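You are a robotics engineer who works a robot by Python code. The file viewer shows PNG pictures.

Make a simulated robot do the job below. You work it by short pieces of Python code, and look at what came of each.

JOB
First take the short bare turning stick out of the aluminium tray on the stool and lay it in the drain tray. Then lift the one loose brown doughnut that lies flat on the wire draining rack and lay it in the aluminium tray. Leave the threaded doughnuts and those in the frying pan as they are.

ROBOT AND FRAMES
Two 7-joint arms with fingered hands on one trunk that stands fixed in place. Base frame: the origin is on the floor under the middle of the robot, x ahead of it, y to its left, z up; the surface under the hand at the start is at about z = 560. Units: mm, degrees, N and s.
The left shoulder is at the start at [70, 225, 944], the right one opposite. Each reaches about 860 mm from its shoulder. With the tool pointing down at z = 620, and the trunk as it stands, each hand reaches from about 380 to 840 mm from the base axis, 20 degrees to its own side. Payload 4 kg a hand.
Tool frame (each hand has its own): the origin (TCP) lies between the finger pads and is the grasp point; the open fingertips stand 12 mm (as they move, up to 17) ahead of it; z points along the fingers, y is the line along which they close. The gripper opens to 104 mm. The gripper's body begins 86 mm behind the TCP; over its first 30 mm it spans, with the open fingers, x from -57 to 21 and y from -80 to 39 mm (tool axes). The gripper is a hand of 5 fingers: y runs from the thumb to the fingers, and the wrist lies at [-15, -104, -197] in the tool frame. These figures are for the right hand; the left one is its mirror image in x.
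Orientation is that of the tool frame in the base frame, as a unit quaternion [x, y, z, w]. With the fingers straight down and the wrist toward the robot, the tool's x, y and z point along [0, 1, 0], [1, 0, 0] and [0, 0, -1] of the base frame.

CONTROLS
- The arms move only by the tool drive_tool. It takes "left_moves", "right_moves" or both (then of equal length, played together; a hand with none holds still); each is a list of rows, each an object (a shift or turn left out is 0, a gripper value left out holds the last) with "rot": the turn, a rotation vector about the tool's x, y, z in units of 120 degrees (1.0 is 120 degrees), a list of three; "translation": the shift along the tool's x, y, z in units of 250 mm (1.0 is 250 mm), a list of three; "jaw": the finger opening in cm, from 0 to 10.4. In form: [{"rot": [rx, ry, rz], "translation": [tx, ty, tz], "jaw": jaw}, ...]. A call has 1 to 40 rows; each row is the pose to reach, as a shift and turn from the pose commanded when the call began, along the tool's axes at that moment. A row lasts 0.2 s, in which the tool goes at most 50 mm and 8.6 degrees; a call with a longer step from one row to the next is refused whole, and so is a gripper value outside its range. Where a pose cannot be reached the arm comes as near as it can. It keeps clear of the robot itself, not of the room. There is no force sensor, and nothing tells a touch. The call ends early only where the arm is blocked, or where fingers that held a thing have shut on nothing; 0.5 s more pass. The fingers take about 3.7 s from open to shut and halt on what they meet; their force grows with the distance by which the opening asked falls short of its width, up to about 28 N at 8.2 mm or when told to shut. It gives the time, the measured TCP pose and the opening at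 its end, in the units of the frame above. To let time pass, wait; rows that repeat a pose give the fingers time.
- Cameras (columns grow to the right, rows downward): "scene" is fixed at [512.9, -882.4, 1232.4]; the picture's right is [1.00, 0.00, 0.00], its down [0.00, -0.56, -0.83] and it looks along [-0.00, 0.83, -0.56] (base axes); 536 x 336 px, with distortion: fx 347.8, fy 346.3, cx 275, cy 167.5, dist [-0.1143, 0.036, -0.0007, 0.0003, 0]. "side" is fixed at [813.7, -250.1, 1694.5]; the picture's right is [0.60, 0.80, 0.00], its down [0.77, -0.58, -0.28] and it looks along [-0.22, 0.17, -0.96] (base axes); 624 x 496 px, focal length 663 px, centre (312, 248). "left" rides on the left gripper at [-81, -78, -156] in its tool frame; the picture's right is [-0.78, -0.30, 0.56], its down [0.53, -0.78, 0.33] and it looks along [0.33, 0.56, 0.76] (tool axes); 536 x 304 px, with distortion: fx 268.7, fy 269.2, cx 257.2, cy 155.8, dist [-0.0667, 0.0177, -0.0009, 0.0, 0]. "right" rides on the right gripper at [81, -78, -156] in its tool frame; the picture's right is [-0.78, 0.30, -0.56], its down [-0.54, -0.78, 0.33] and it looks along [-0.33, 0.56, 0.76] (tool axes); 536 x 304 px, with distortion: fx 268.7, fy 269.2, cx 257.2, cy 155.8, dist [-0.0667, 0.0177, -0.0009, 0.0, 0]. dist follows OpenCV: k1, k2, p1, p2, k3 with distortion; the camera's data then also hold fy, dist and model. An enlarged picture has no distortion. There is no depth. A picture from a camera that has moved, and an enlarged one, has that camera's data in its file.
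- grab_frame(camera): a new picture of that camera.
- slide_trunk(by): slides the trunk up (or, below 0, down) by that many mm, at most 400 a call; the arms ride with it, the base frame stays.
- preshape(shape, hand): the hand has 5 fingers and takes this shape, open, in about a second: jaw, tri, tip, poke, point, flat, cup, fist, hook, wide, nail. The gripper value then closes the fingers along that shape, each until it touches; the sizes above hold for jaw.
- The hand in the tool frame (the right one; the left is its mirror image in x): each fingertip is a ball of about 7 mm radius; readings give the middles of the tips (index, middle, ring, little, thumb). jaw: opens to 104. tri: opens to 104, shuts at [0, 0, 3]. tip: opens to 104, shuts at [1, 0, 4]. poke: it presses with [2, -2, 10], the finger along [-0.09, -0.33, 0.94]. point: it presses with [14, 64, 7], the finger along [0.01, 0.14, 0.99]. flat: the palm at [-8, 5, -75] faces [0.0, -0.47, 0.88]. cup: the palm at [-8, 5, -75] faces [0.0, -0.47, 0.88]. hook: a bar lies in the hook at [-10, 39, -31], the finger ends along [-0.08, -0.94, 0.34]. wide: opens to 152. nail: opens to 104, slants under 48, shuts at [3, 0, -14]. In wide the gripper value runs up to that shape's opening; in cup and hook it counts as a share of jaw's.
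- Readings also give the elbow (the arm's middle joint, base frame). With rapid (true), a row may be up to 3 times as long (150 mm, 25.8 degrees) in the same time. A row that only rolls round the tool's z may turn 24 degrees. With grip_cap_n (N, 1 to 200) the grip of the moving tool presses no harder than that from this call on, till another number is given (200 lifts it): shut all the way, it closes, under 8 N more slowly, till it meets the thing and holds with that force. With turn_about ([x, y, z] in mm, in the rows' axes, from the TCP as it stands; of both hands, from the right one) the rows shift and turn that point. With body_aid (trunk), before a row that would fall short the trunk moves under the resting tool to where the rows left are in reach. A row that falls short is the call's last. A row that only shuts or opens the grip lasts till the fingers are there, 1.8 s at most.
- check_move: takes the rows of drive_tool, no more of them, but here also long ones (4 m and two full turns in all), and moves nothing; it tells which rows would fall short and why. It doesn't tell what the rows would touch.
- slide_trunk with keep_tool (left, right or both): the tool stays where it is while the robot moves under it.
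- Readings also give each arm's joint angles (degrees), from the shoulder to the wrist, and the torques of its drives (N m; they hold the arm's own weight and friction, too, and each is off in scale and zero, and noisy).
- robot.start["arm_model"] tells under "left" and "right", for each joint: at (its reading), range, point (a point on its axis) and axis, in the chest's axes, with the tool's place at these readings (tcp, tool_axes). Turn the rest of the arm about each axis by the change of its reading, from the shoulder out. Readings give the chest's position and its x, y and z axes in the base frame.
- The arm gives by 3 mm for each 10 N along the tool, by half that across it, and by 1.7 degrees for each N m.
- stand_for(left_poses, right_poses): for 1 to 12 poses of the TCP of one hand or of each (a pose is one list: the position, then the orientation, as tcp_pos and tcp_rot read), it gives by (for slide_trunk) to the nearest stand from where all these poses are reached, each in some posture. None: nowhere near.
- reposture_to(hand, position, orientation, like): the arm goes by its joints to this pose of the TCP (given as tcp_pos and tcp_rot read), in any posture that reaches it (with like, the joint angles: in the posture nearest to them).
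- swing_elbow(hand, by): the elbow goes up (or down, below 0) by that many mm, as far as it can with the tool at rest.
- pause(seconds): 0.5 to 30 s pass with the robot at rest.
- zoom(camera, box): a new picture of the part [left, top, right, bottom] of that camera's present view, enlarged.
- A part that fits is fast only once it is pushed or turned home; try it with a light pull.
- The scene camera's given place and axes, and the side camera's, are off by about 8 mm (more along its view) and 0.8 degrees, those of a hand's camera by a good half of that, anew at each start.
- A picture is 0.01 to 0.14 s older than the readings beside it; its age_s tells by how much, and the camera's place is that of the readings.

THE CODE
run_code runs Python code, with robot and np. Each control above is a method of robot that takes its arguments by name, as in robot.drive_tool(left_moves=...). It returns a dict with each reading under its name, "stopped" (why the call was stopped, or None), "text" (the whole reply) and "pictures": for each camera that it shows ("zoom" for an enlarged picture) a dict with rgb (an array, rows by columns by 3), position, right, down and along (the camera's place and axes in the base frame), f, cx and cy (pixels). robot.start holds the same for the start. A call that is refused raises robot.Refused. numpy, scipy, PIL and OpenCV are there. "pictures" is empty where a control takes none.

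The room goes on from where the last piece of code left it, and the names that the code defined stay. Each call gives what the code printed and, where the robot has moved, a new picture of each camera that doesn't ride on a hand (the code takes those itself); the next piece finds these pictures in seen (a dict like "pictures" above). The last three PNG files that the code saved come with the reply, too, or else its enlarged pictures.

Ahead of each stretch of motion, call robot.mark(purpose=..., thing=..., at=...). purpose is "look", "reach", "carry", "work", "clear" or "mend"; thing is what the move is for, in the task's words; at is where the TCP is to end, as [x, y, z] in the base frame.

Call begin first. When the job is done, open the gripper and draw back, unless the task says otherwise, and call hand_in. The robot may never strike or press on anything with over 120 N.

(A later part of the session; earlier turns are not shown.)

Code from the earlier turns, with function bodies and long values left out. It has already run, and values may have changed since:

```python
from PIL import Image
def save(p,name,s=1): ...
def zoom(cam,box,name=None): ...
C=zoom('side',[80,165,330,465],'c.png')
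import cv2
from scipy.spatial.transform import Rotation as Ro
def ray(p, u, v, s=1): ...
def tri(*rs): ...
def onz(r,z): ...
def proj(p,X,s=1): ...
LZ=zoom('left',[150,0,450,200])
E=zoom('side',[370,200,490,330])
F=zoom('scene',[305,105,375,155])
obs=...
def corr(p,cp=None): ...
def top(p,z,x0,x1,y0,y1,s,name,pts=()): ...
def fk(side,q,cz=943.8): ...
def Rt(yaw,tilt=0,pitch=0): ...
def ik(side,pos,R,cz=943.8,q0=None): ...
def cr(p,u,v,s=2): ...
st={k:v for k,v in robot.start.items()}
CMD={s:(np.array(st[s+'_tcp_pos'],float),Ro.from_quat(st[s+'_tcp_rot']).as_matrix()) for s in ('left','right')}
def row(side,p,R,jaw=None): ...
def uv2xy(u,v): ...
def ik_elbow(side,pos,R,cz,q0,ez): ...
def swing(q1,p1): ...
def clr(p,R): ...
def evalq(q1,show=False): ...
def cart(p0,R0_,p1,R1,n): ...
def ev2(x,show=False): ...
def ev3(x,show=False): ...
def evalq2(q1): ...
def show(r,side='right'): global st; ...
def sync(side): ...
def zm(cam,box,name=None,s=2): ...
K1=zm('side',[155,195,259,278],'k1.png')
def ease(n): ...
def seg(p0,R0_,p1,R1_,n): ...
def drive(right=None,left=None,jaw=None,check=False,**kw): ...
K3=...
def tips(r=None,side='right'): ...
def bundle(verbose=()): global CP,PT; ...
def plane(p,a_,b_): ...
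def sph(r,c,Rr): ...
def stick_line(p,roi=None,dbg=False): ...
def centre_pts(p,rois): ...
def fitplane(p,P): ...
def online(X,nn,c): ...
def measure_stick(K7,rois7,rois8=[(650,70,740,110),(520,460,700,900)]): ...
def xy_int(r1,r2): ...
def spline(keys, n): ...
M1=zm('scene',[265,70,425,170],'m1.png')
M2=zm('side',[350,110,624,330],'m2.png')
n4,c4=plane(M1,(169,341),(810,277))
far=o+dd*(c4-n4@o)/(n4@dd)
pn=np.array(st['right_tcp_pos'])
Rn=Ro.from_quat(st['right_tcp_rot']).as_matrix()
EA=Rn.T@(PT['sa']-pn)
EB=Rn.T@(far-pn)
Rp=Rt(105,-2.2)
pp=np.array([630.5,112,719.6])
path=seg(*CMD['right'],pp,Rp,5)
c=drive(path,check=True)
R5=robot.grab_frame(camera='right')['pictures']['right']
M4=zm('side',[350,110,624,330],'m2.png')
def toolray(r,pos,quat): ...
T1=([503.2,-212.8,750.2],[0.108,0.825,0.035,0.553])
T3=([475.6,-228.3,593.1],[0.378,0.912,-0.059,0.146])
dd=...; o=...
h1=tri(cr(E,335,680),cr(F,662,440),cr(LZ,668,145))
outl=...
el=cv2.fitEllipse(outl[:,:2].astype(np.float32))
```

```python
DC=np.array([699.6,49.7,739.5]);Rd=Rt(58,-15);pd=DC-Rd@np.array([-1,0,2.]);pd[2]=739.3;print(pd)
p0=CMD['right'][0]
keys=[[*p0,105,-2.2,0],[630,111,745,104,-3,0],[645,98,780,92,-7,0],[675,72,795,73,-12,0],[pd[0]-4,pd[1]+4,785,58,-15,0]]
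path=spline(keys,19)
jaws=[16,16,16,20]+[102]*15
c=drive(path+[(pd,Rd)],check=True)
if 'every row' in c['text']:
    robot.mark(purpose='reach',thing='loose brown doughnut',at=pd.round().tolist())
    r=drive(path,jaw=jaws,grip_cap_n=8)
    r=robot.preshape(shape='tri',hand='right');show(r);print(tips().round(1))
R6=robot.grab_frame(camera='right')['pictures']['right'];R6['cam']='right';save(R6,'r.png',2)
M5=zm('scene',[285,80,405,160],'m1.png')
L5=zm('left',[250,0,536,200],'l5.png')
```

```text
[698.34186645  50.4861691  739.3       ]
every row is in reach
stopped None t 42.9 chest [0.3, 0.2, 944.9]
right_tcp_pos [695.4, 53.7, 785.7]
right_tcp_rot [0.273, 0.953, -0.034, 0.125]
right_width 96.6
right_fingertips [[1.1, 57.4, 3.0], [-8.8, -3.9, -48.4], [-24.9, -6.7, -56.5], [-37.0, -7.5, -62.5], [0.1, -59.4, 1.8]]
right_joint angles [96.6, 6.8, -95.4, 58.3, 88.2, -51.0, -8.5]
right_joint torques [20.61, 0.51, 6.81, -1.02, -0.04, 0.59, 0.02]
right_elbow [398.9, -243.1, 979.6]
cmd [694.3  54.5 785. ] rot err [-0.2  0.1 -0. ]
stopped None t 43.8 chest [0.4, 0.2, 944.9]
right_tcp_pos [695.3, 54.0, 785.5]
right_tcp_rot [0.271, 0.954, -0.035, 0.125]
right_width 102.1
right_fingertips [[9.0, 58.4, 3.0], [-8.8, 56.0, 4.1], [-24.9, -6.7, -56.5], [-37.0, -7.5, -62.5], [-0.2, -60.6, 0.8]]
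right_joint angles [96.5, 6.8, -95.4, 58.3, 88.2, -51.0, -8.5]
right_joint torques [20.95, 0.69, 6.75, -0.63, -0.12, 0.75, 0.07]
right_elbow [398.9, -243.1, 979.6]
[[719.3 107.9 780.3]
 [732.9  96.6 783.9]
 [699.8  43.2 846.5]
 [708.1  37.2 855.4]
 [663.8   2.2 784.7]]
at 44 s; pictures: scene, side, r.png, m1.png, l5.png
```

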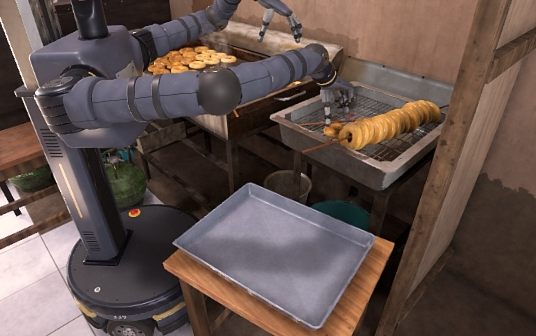

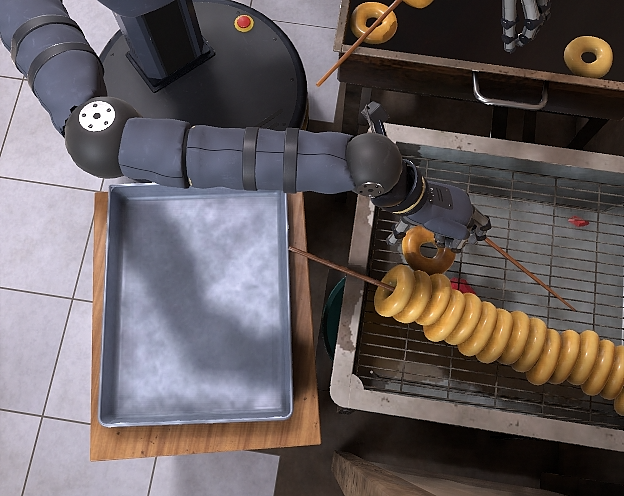

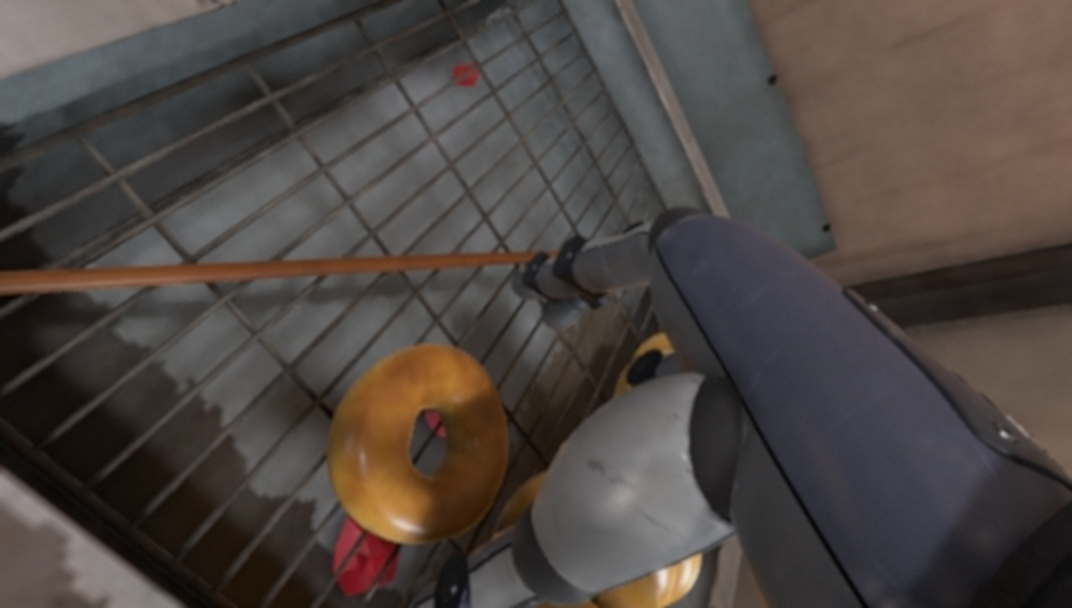

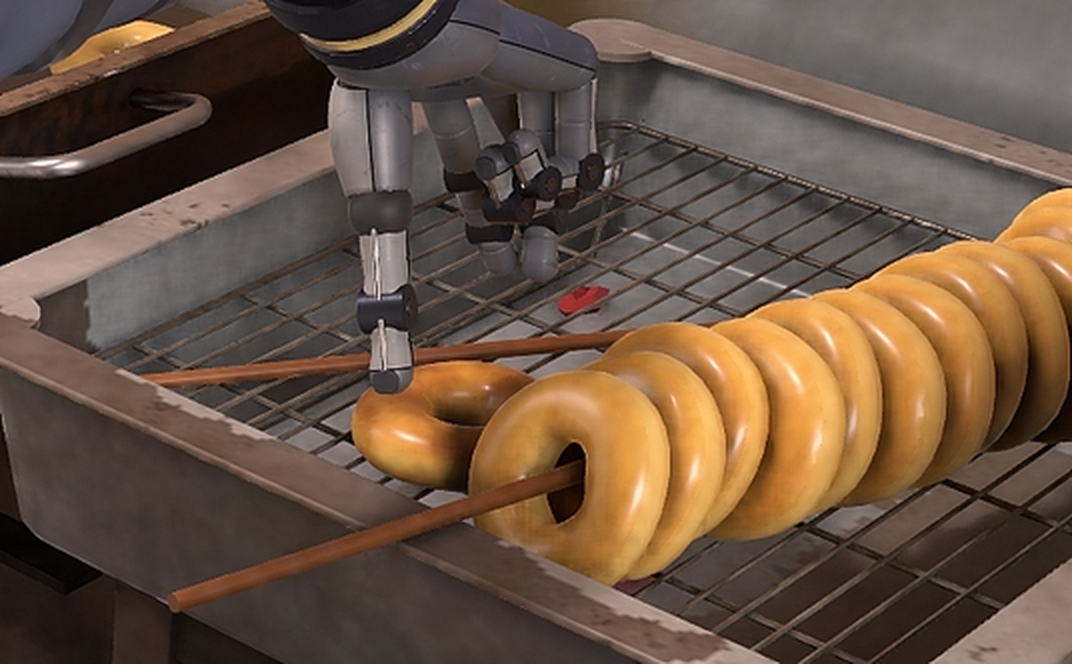

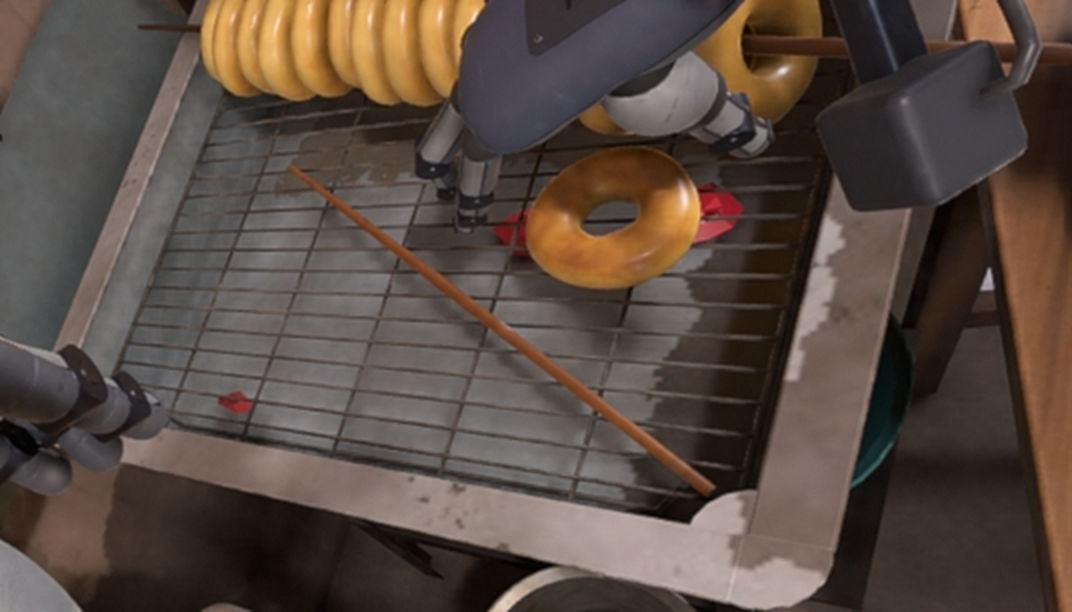

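```python
h=tri(cr(R6,430,443),cr(E,616,384));print(h)
assert np.linalg.norm(h[0]-DC)<4
pd=np.array([699.2,51.2,739.3])
r=drive(seg(*CMD['right'],pd,Rd,7),jaw=98);print(tips().round(1))
if r['stopped'] is None and r['right_tcp_pos'][2]<742:
    r=drive([CMD['right']],jaw=68,grip_cap_n=6);print(tips().round(1))
R7=robot.grab_frame(camera='right')['pictures']['right'];R7['cam']='right';save(R7,'r.png',2)
M6=zm('scene',[285,80,405,160],'m1.png')
L6=zm('left',[330,0,500,110],'l5.png')
```

```text
(array([700.1,  48.6, 739.9]), [0.6, 0.6])
stopped None t 45.7 chest [0.7, -0.3, 943.4]
right_tcp_pos [698.8, 50.3, 740.3]
right_tcp_rot [0.272, 0.954, -0.034, 0.126]
right_width 97.6
right_fingertips [[9.5, 55.8, 3.6], [-8.8, 57.0, 4.8], [-24.7, -6.7, -54.9], [-36.0, -8.5, -61.9], [-0.2, -56.8, 2.2]]
right_joint angles [92.6, 6.6, -97.5, 57.2, 86.6, -46.7, -8.9]
right_joint torques [20.66, 1.1, 6.54, -0.25, -0.12, 0.8, 0.07]
right_elbow [398.3, -241.3, 954.9]
cmd [699.2  51.2 739.3] rot err [-0.3  0.  -0.1]
[[721.2 102.1 734.6]
 [737.1  93.6 738.1]
 [703.4  39.3 799.7]
 [710.1  33.  809.4]
 [669.5   1.6 738. ]]
stopped None t 47.0 chest [0.6, -0.2, 943.4]
right_tcp_pos [699.2, 51.3, 739.7]
right_tcp_rot [0.272, 0.954, -0.034, 0.124]
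right_width 72.7
right_fingertips [[8.7, 40.0, 4.4], [-9.3, 42.1, 4.5], [-25.1, -6.7, -59.5], [-35.4, -8.7, -66.3], [0.0, -44.8, 2.0]]
right_joint angles [92.6, 6.6, -97.5, 57.2, 86.6, -46.6, -8.9]
right_joint torques [20.06, 1.47, 5.88, -0.44, -0.12, 0.37, 0.01]
right_elbow [398.3, -241.3, 954.9]
cmd [699.2  51.2 739.3] rot err [-0.2  0.2 -0.1]
[[714.1  89.1 733.3]
 [730.   81.7 737.8]
 [703.3  40.7 803.6]
 [709.2  34.6 812.8]
 [676.   13.  737.7]]
at 47 s; pictures: scene, side, r.png, m1.png, l5.png
```

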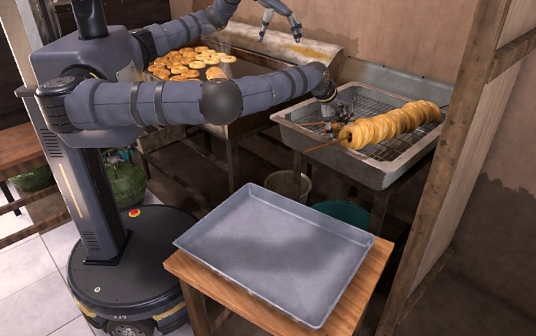

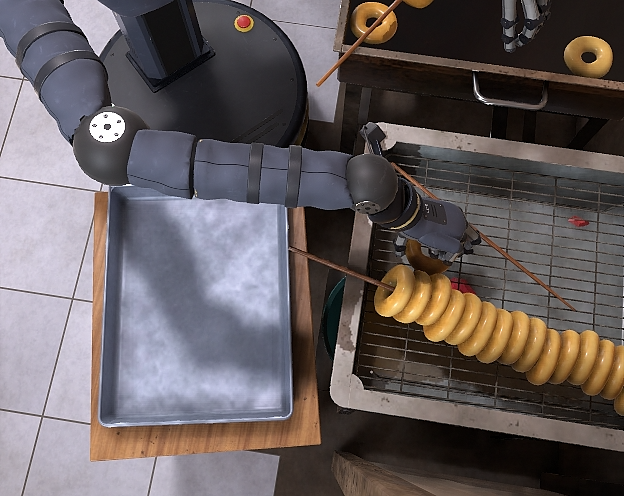

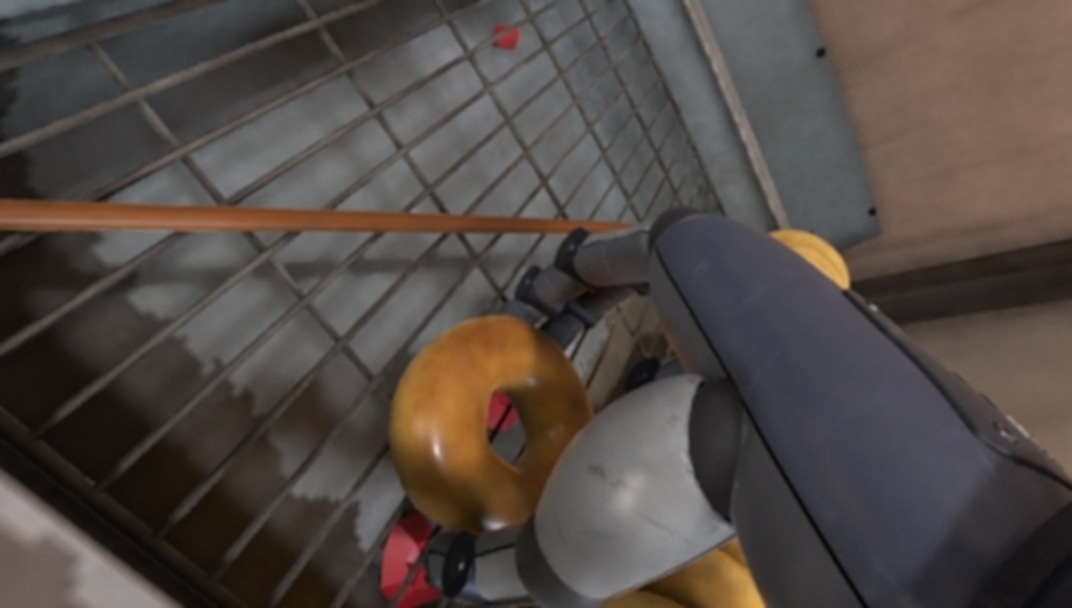

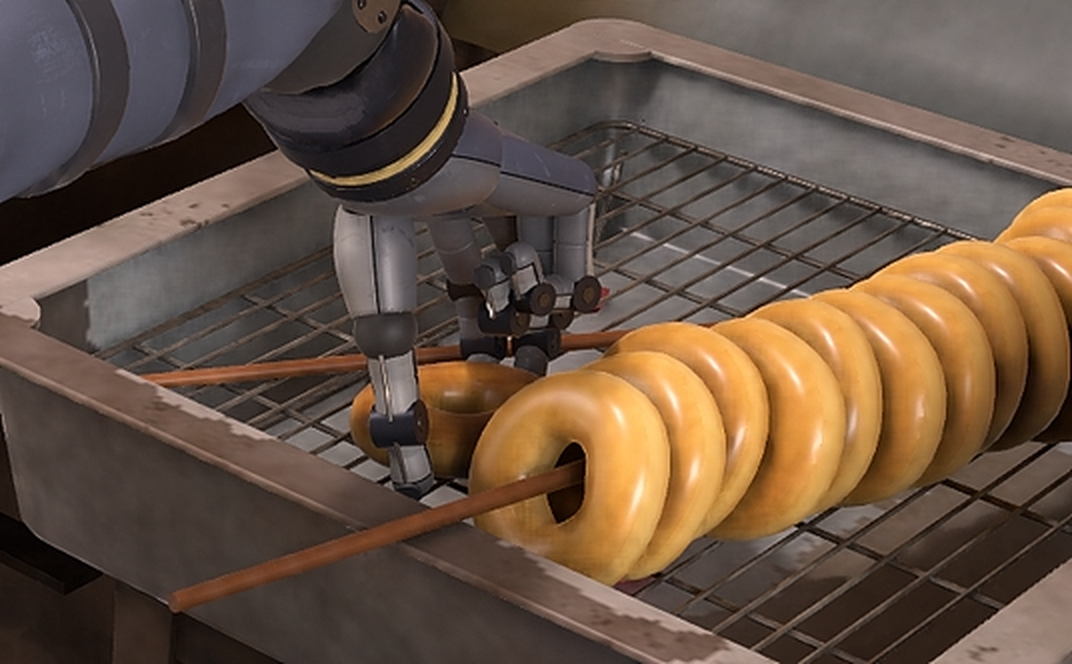

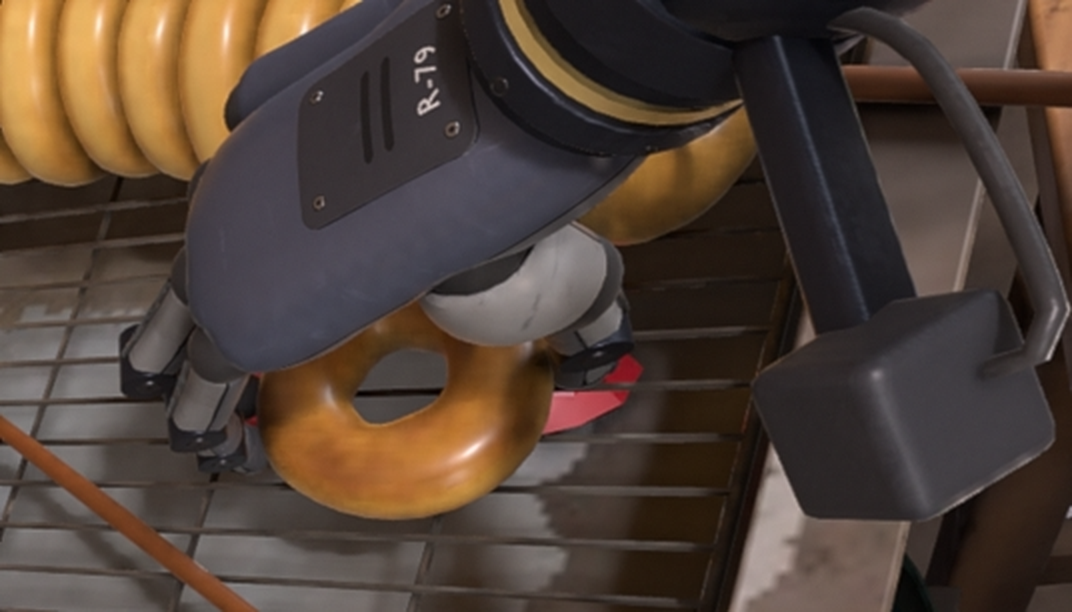

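```python
print('tray corners',[onz(cr(C,u,v),597) for u,v in ((307,66),(893,45),(915,842),(270,866))])
Rr=Rt(40,-15);pr=np.array([510,-250,579.])
robot.mark(purpose='carry',thing='loose brown doughnut',at=pr.tolist())
p0=CMD['right'][0];aw=np.array([-.6,.8,0])
r=drive([(p0+aw*s+[0,0,z],Rd) for s,z in ((1,3),(4,8),(8,15),(11,24),(12,34))],jaw=64,grip_cap_n=6)
R8=robot.grab_frame(camera='right')['pictures']['right'];R8['cam']='right';save(R8,'r.png',2)
M7=zm('scene',[285,80,405,160],'m1.png')
```

```text
tray corners [array([ 256.9, -287.4,  597. ]), array([431.5, -27.3, 597. ]), array([ 774.7, -259.3,  597. ]), array([ 600. , -517.5,  597. ])]
stopped None t 48.4 chest [0.6, -0.3, 943.4]
right_tcp_pos [692.5, 61.9, 773.3]
right_tcp_rot [0.271, 0.954, -0.035, 0.124]
right_width 72.5
right_fingertips [[8.7, 40.0, 4.4], [-9.3, 42.1, 4.5], [-25.8, -4.4, -66.1], [-37.0, -5.9, -70.1], [0.4, -44.0, 2.8]]
right_joint angles [95.5, 6.0, -95.8, 58.2, 87.0, -50.0, -7.5]
right_joint torques [21.6, 1.57, 6.96, -0.19, -0.05, 0.65, 0.02]
right_elbow [400.2, -240.4, 974.2]
cmd [692.   60.8 773.3] rot err [-0.1  0.2 -0.3]
at 48 s; pictures: scene, side, r.png, m1.png
```

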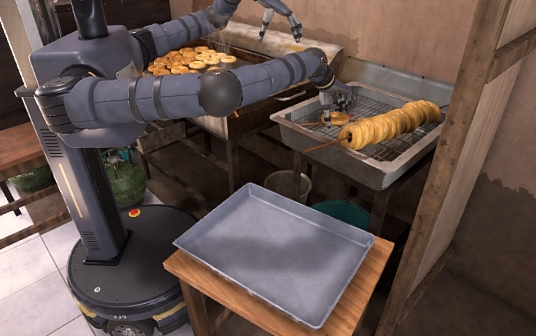

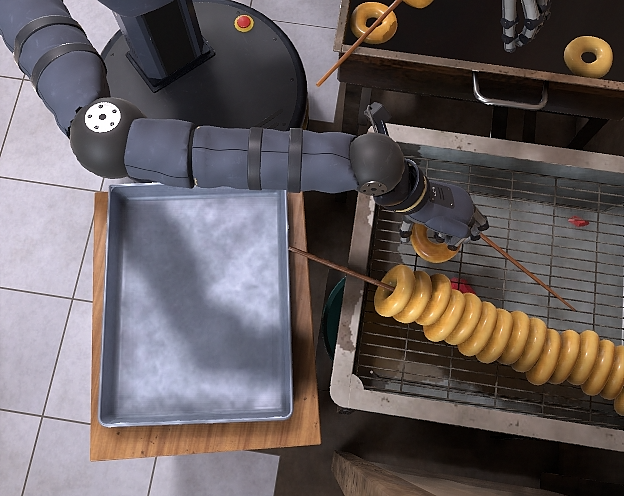

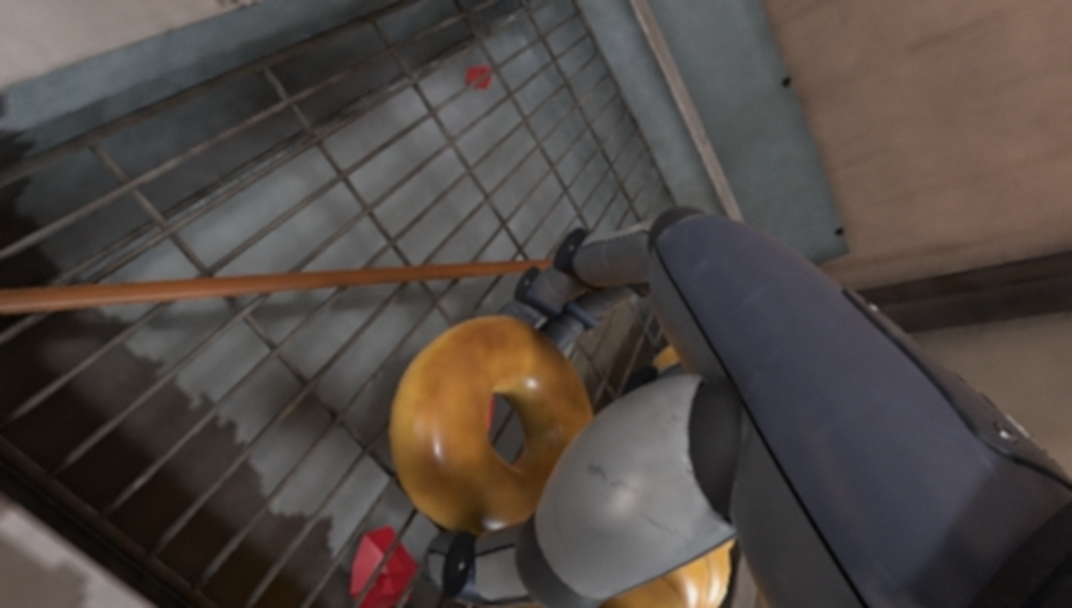

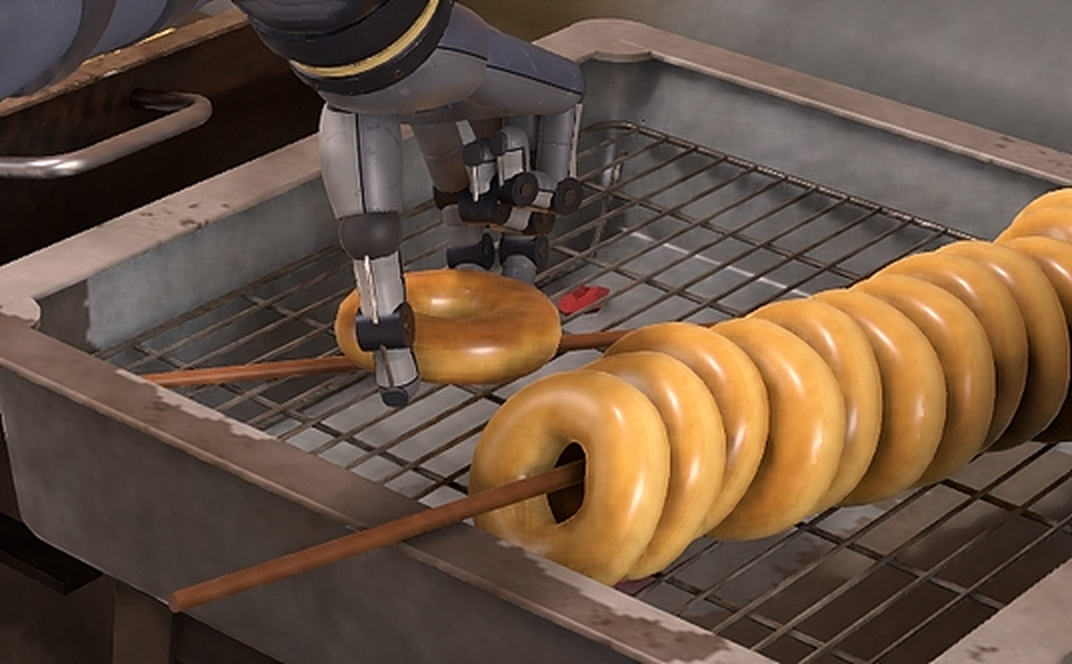

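```python
p0=CMD['right'][0];pr=np.array([508,-262,578.8])
keys=[[*p0,58,-15,0],[672,55,812,58,-15,0],[600,-10,830,55,-15,0],[525,-140,820,50,-15,0],[502,-235,750,46,-15,0],[506,-260,650,45,-15,0],[508,-262,590,45,-15,0]]
path=spline(keys,24);Rr=path[-1][1]
path+=[(pr+[0,0,z],Rr) for z in (5.5,2,0)]
print([round(clr(p,R)) for p,R in path])
c=drive(path,check=True)
if 'every row' in c['text']:
    robot.mark(purpose='carry',thing='loose brown doughnut',at=pr.round().tolist())
    r=drive(path);print(tips().round(1))
R9=robot.grab_frame(camera='right')['pictures']['right'];R9['cam']='right';save(R9,'r.png',2)
M8=zm('scene',[230,200,320,265],'m1.png')
```

```text
[71, 77, 84, 88, 90, 90, 86, 80, 80, 90, 79, 64, 49, 43, 57, 75, 79, 84, 95, 108, 120, 132, 142, 149, 154, 157, 159]
every row is in reach
stopped None t 54.3 chest [0.8, -0.4, 944.0]
right_tcp_pos [508.7, -262.1, 578.2]
right_tcp_rot [0.377, 0.917, -0.05, 0.12]
right_width 72.4
right_fingertips [[8.7, 40.0, 4.4], [-9.3, 42.1, 4.5], [-25.8, -4.4, -66.1], [-37.0, -5.9, -70.1], [0.4, -44.0, 2.8]]
right_joint angles [82.4, 64.8, -113.4, 112.5, 41.8, -31.1, 24.9]
right_joint torques [12.23, 1.61, 7.38, 1.38, -0.38, 0.58, 0.08]
right_elbow [226.5, -515.4, 916.0]
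cmd [ 508.  -262.   578.8] rot err [-0.   0.1 -0.3]
[[ 531.7 -228.6  571.7]
 [ 545.5 -239.3  576.2]
 [ 511.3 -270.7  648.7]
 [ 517.2 -278.7  655.5]
 [ 478.  -293.6  575.4]]
at 54 s; pictures: scene, side, r.png, m1.png
```

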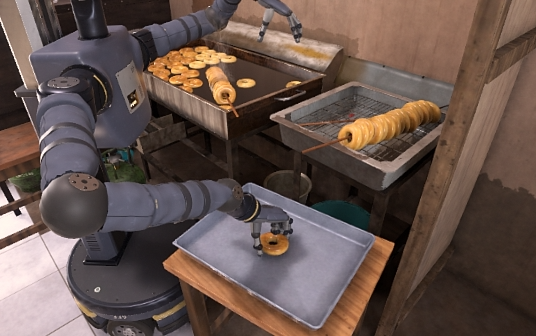

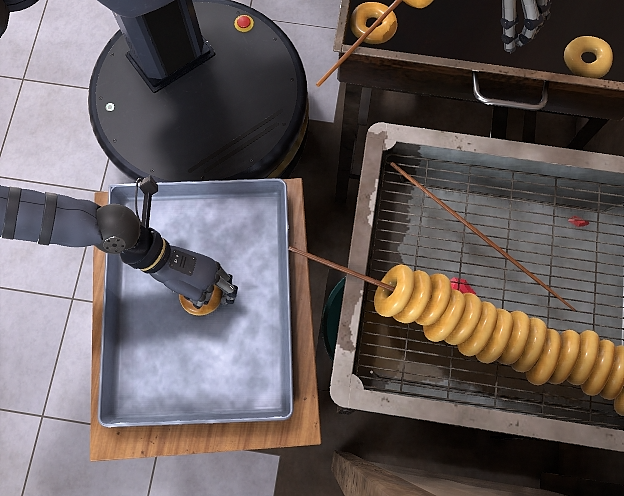

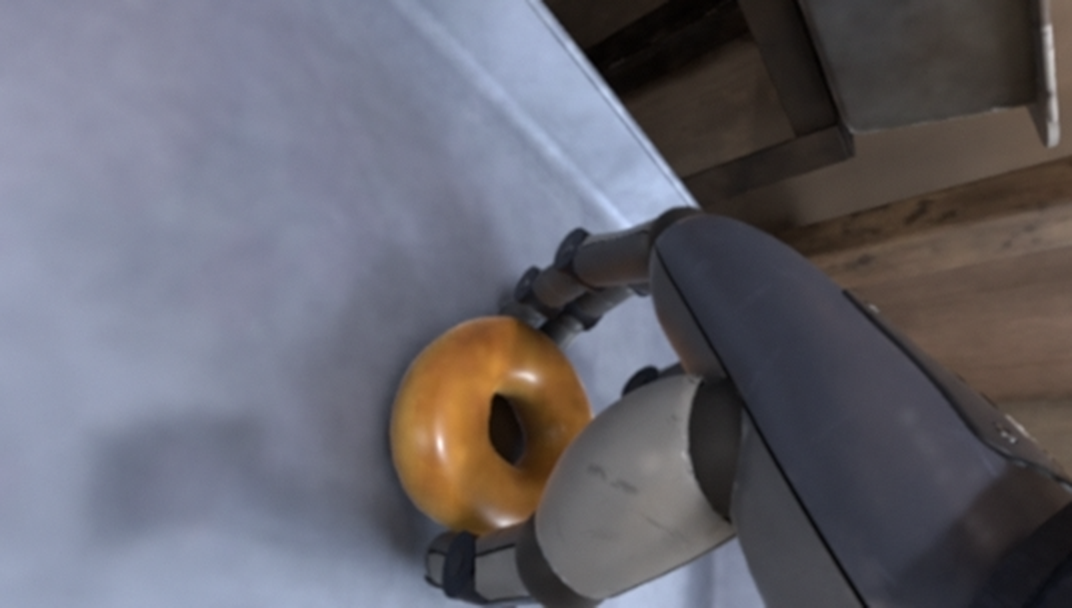

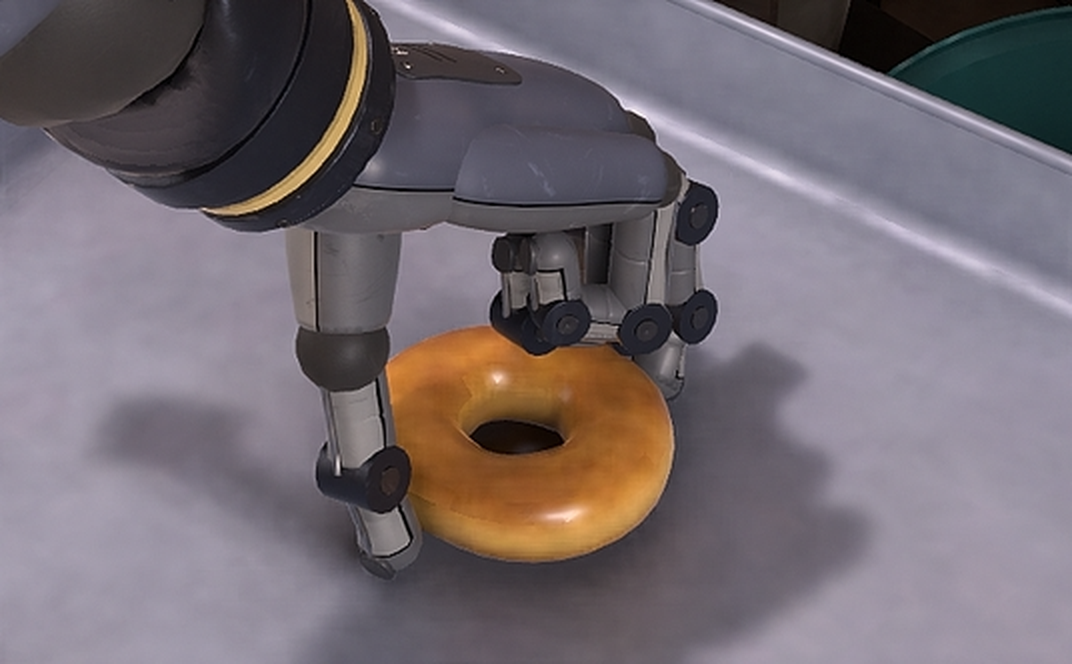

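```python
pe=[485,-305,770]
path=spline([[*CMD['right'][0],45,-15,0],[507,-263,635,45,-15,0],[*pe,42,-15,0]],9)
c=drive(path,check=True)
robot.mark(purpose='clear',thing='loose brown doughnut',at=pe)
r=drive([CMD['right']],jaw=102)
if 'every row' in c['text'] and r['right_width']>92:
    r=drive(path,jaw=102)
N1=zm('side',[80,100,624,470],'n1.png')
N2=zm('scene',[135,20,455,336],'n2.png')
s0=robot.start['pictures']['side']['rgb'].astype(int);s1=robot.grab_frame(camera='side')['pictures']['side']['rgb'].astype(int)
Image.fromarray(np.clip(np.abs(s1-s0)*3,0,255).astype(np.uint8)).save('diff.png')
```

```text
every row is in reach
stopped None t 55.4 chest [0.8, -0.3, 944.0]
right_tcp_pos [508.9, -261.9, 578.6]
right_tcp_rot [0.377, 0.917, -0.049, 0.12]
right_width 101.6
right_fingertips [[7.7, 58.9, 3.2], [-9.1, 58.0, 4.0], [-24.9, -8.1, -55.6], [-36.4, -7.5, -63.7], [0.2, -59.0, 2.0]]
right_joint angles [82.4, 64.8, -113.4, 112.6, 41.8, -31.1, 24.9]
right_joint torques [12.25, 1.8, 7.02, 1.72, -0.28, 0.47, 0.05]
right_elbow [226.1, -517.7, 916.3]
cmd [ 508.  -262.   578.8] rot err [-0.1  0.1 -0.3]
stopped None t 57.6 chest [-0.3, -0.4, 944.9]
right_tcp_pos [484.3, -305.6, 768.9]
right_tcp_rot [0.401, 0.907, -0.05, 0.119]
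right_width 101.6
right_fingertips [[7.7, 58.9, 3.2], [-9.1, 58.0, 4.0], [-24.9, -8.1, -55.6], [-37.3, -8.9, -62.7], [0.2, -59.0, 2.0]]
right_joint angles [106.4, 80.5, -104.3, 123.9, 77.8, -53.0, 0.9]
right_joint torques [9.44, -3.29, 7.26, -0.15, -0.21, 0.58, 0.07]
right_elbow [143.9, -547.3, 959.0]
cmd [ 485. -305.  770.] rot err [-0.3  0.2 -0.3]
at 58 s; pictures: scene, side, n1.png, n2.png, diff.png
```

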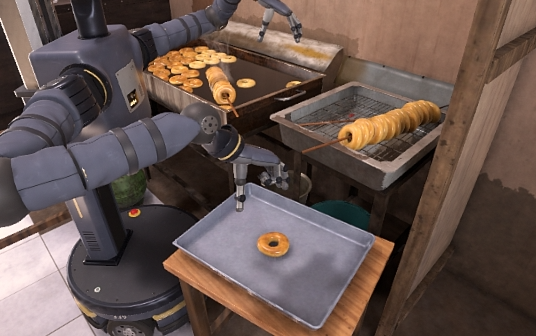

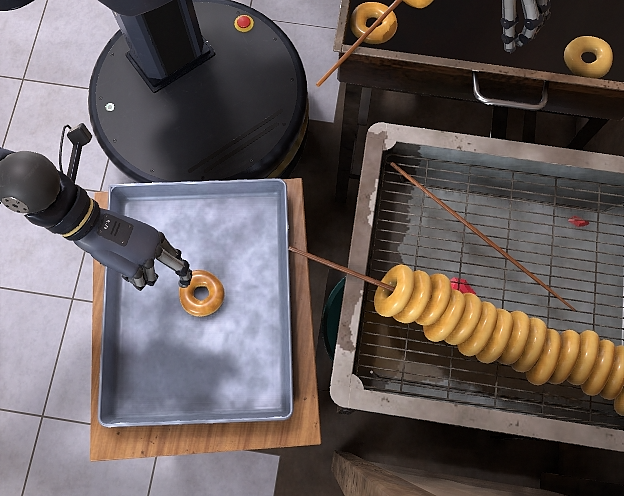

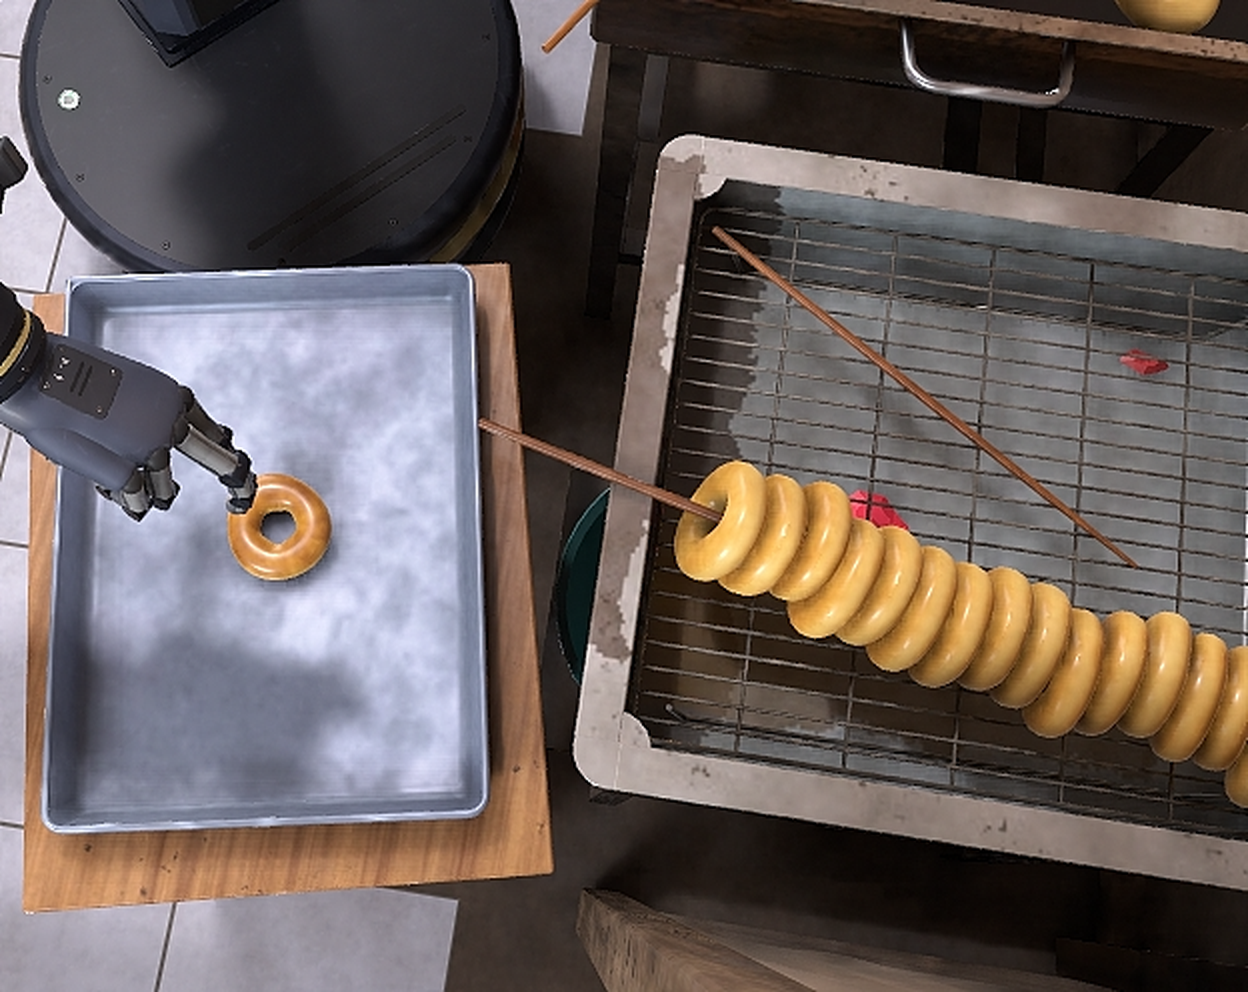

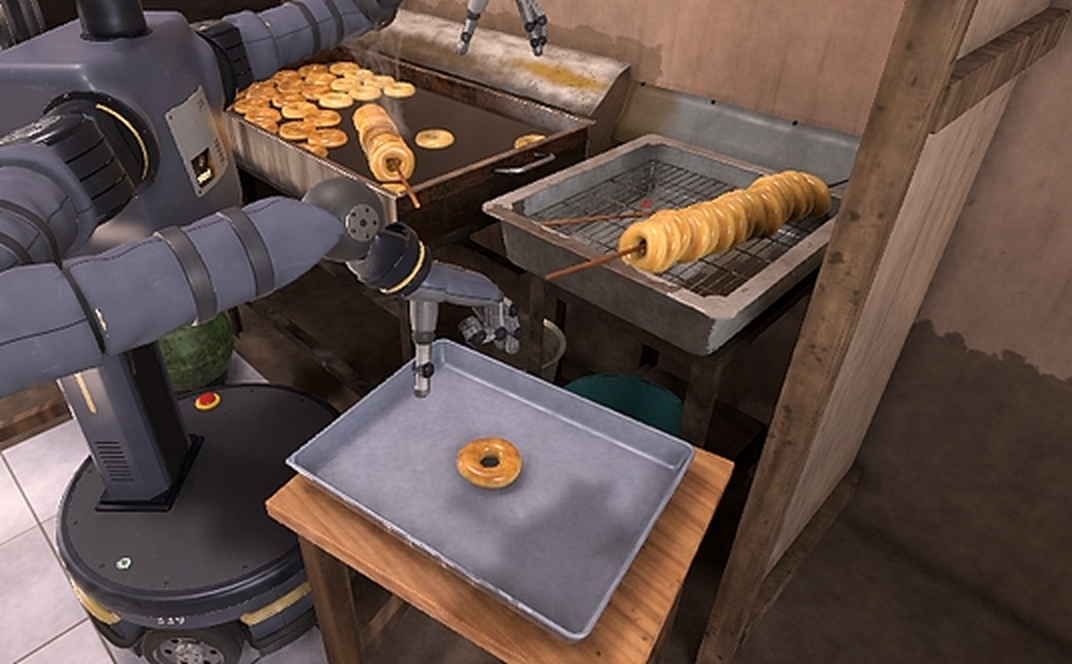

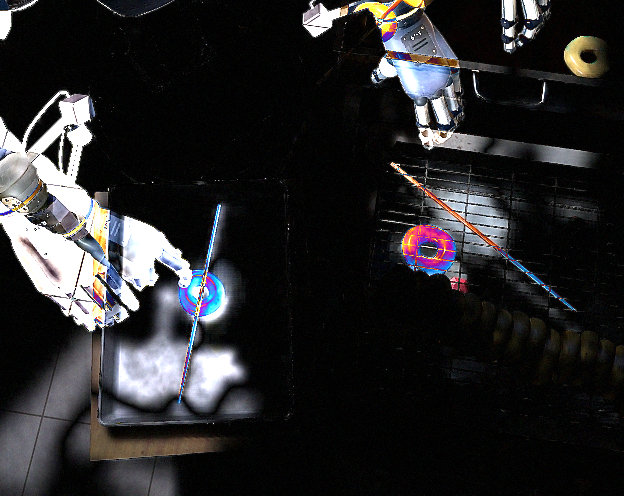

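Request:
hand_in()

```text
Handed in.
```

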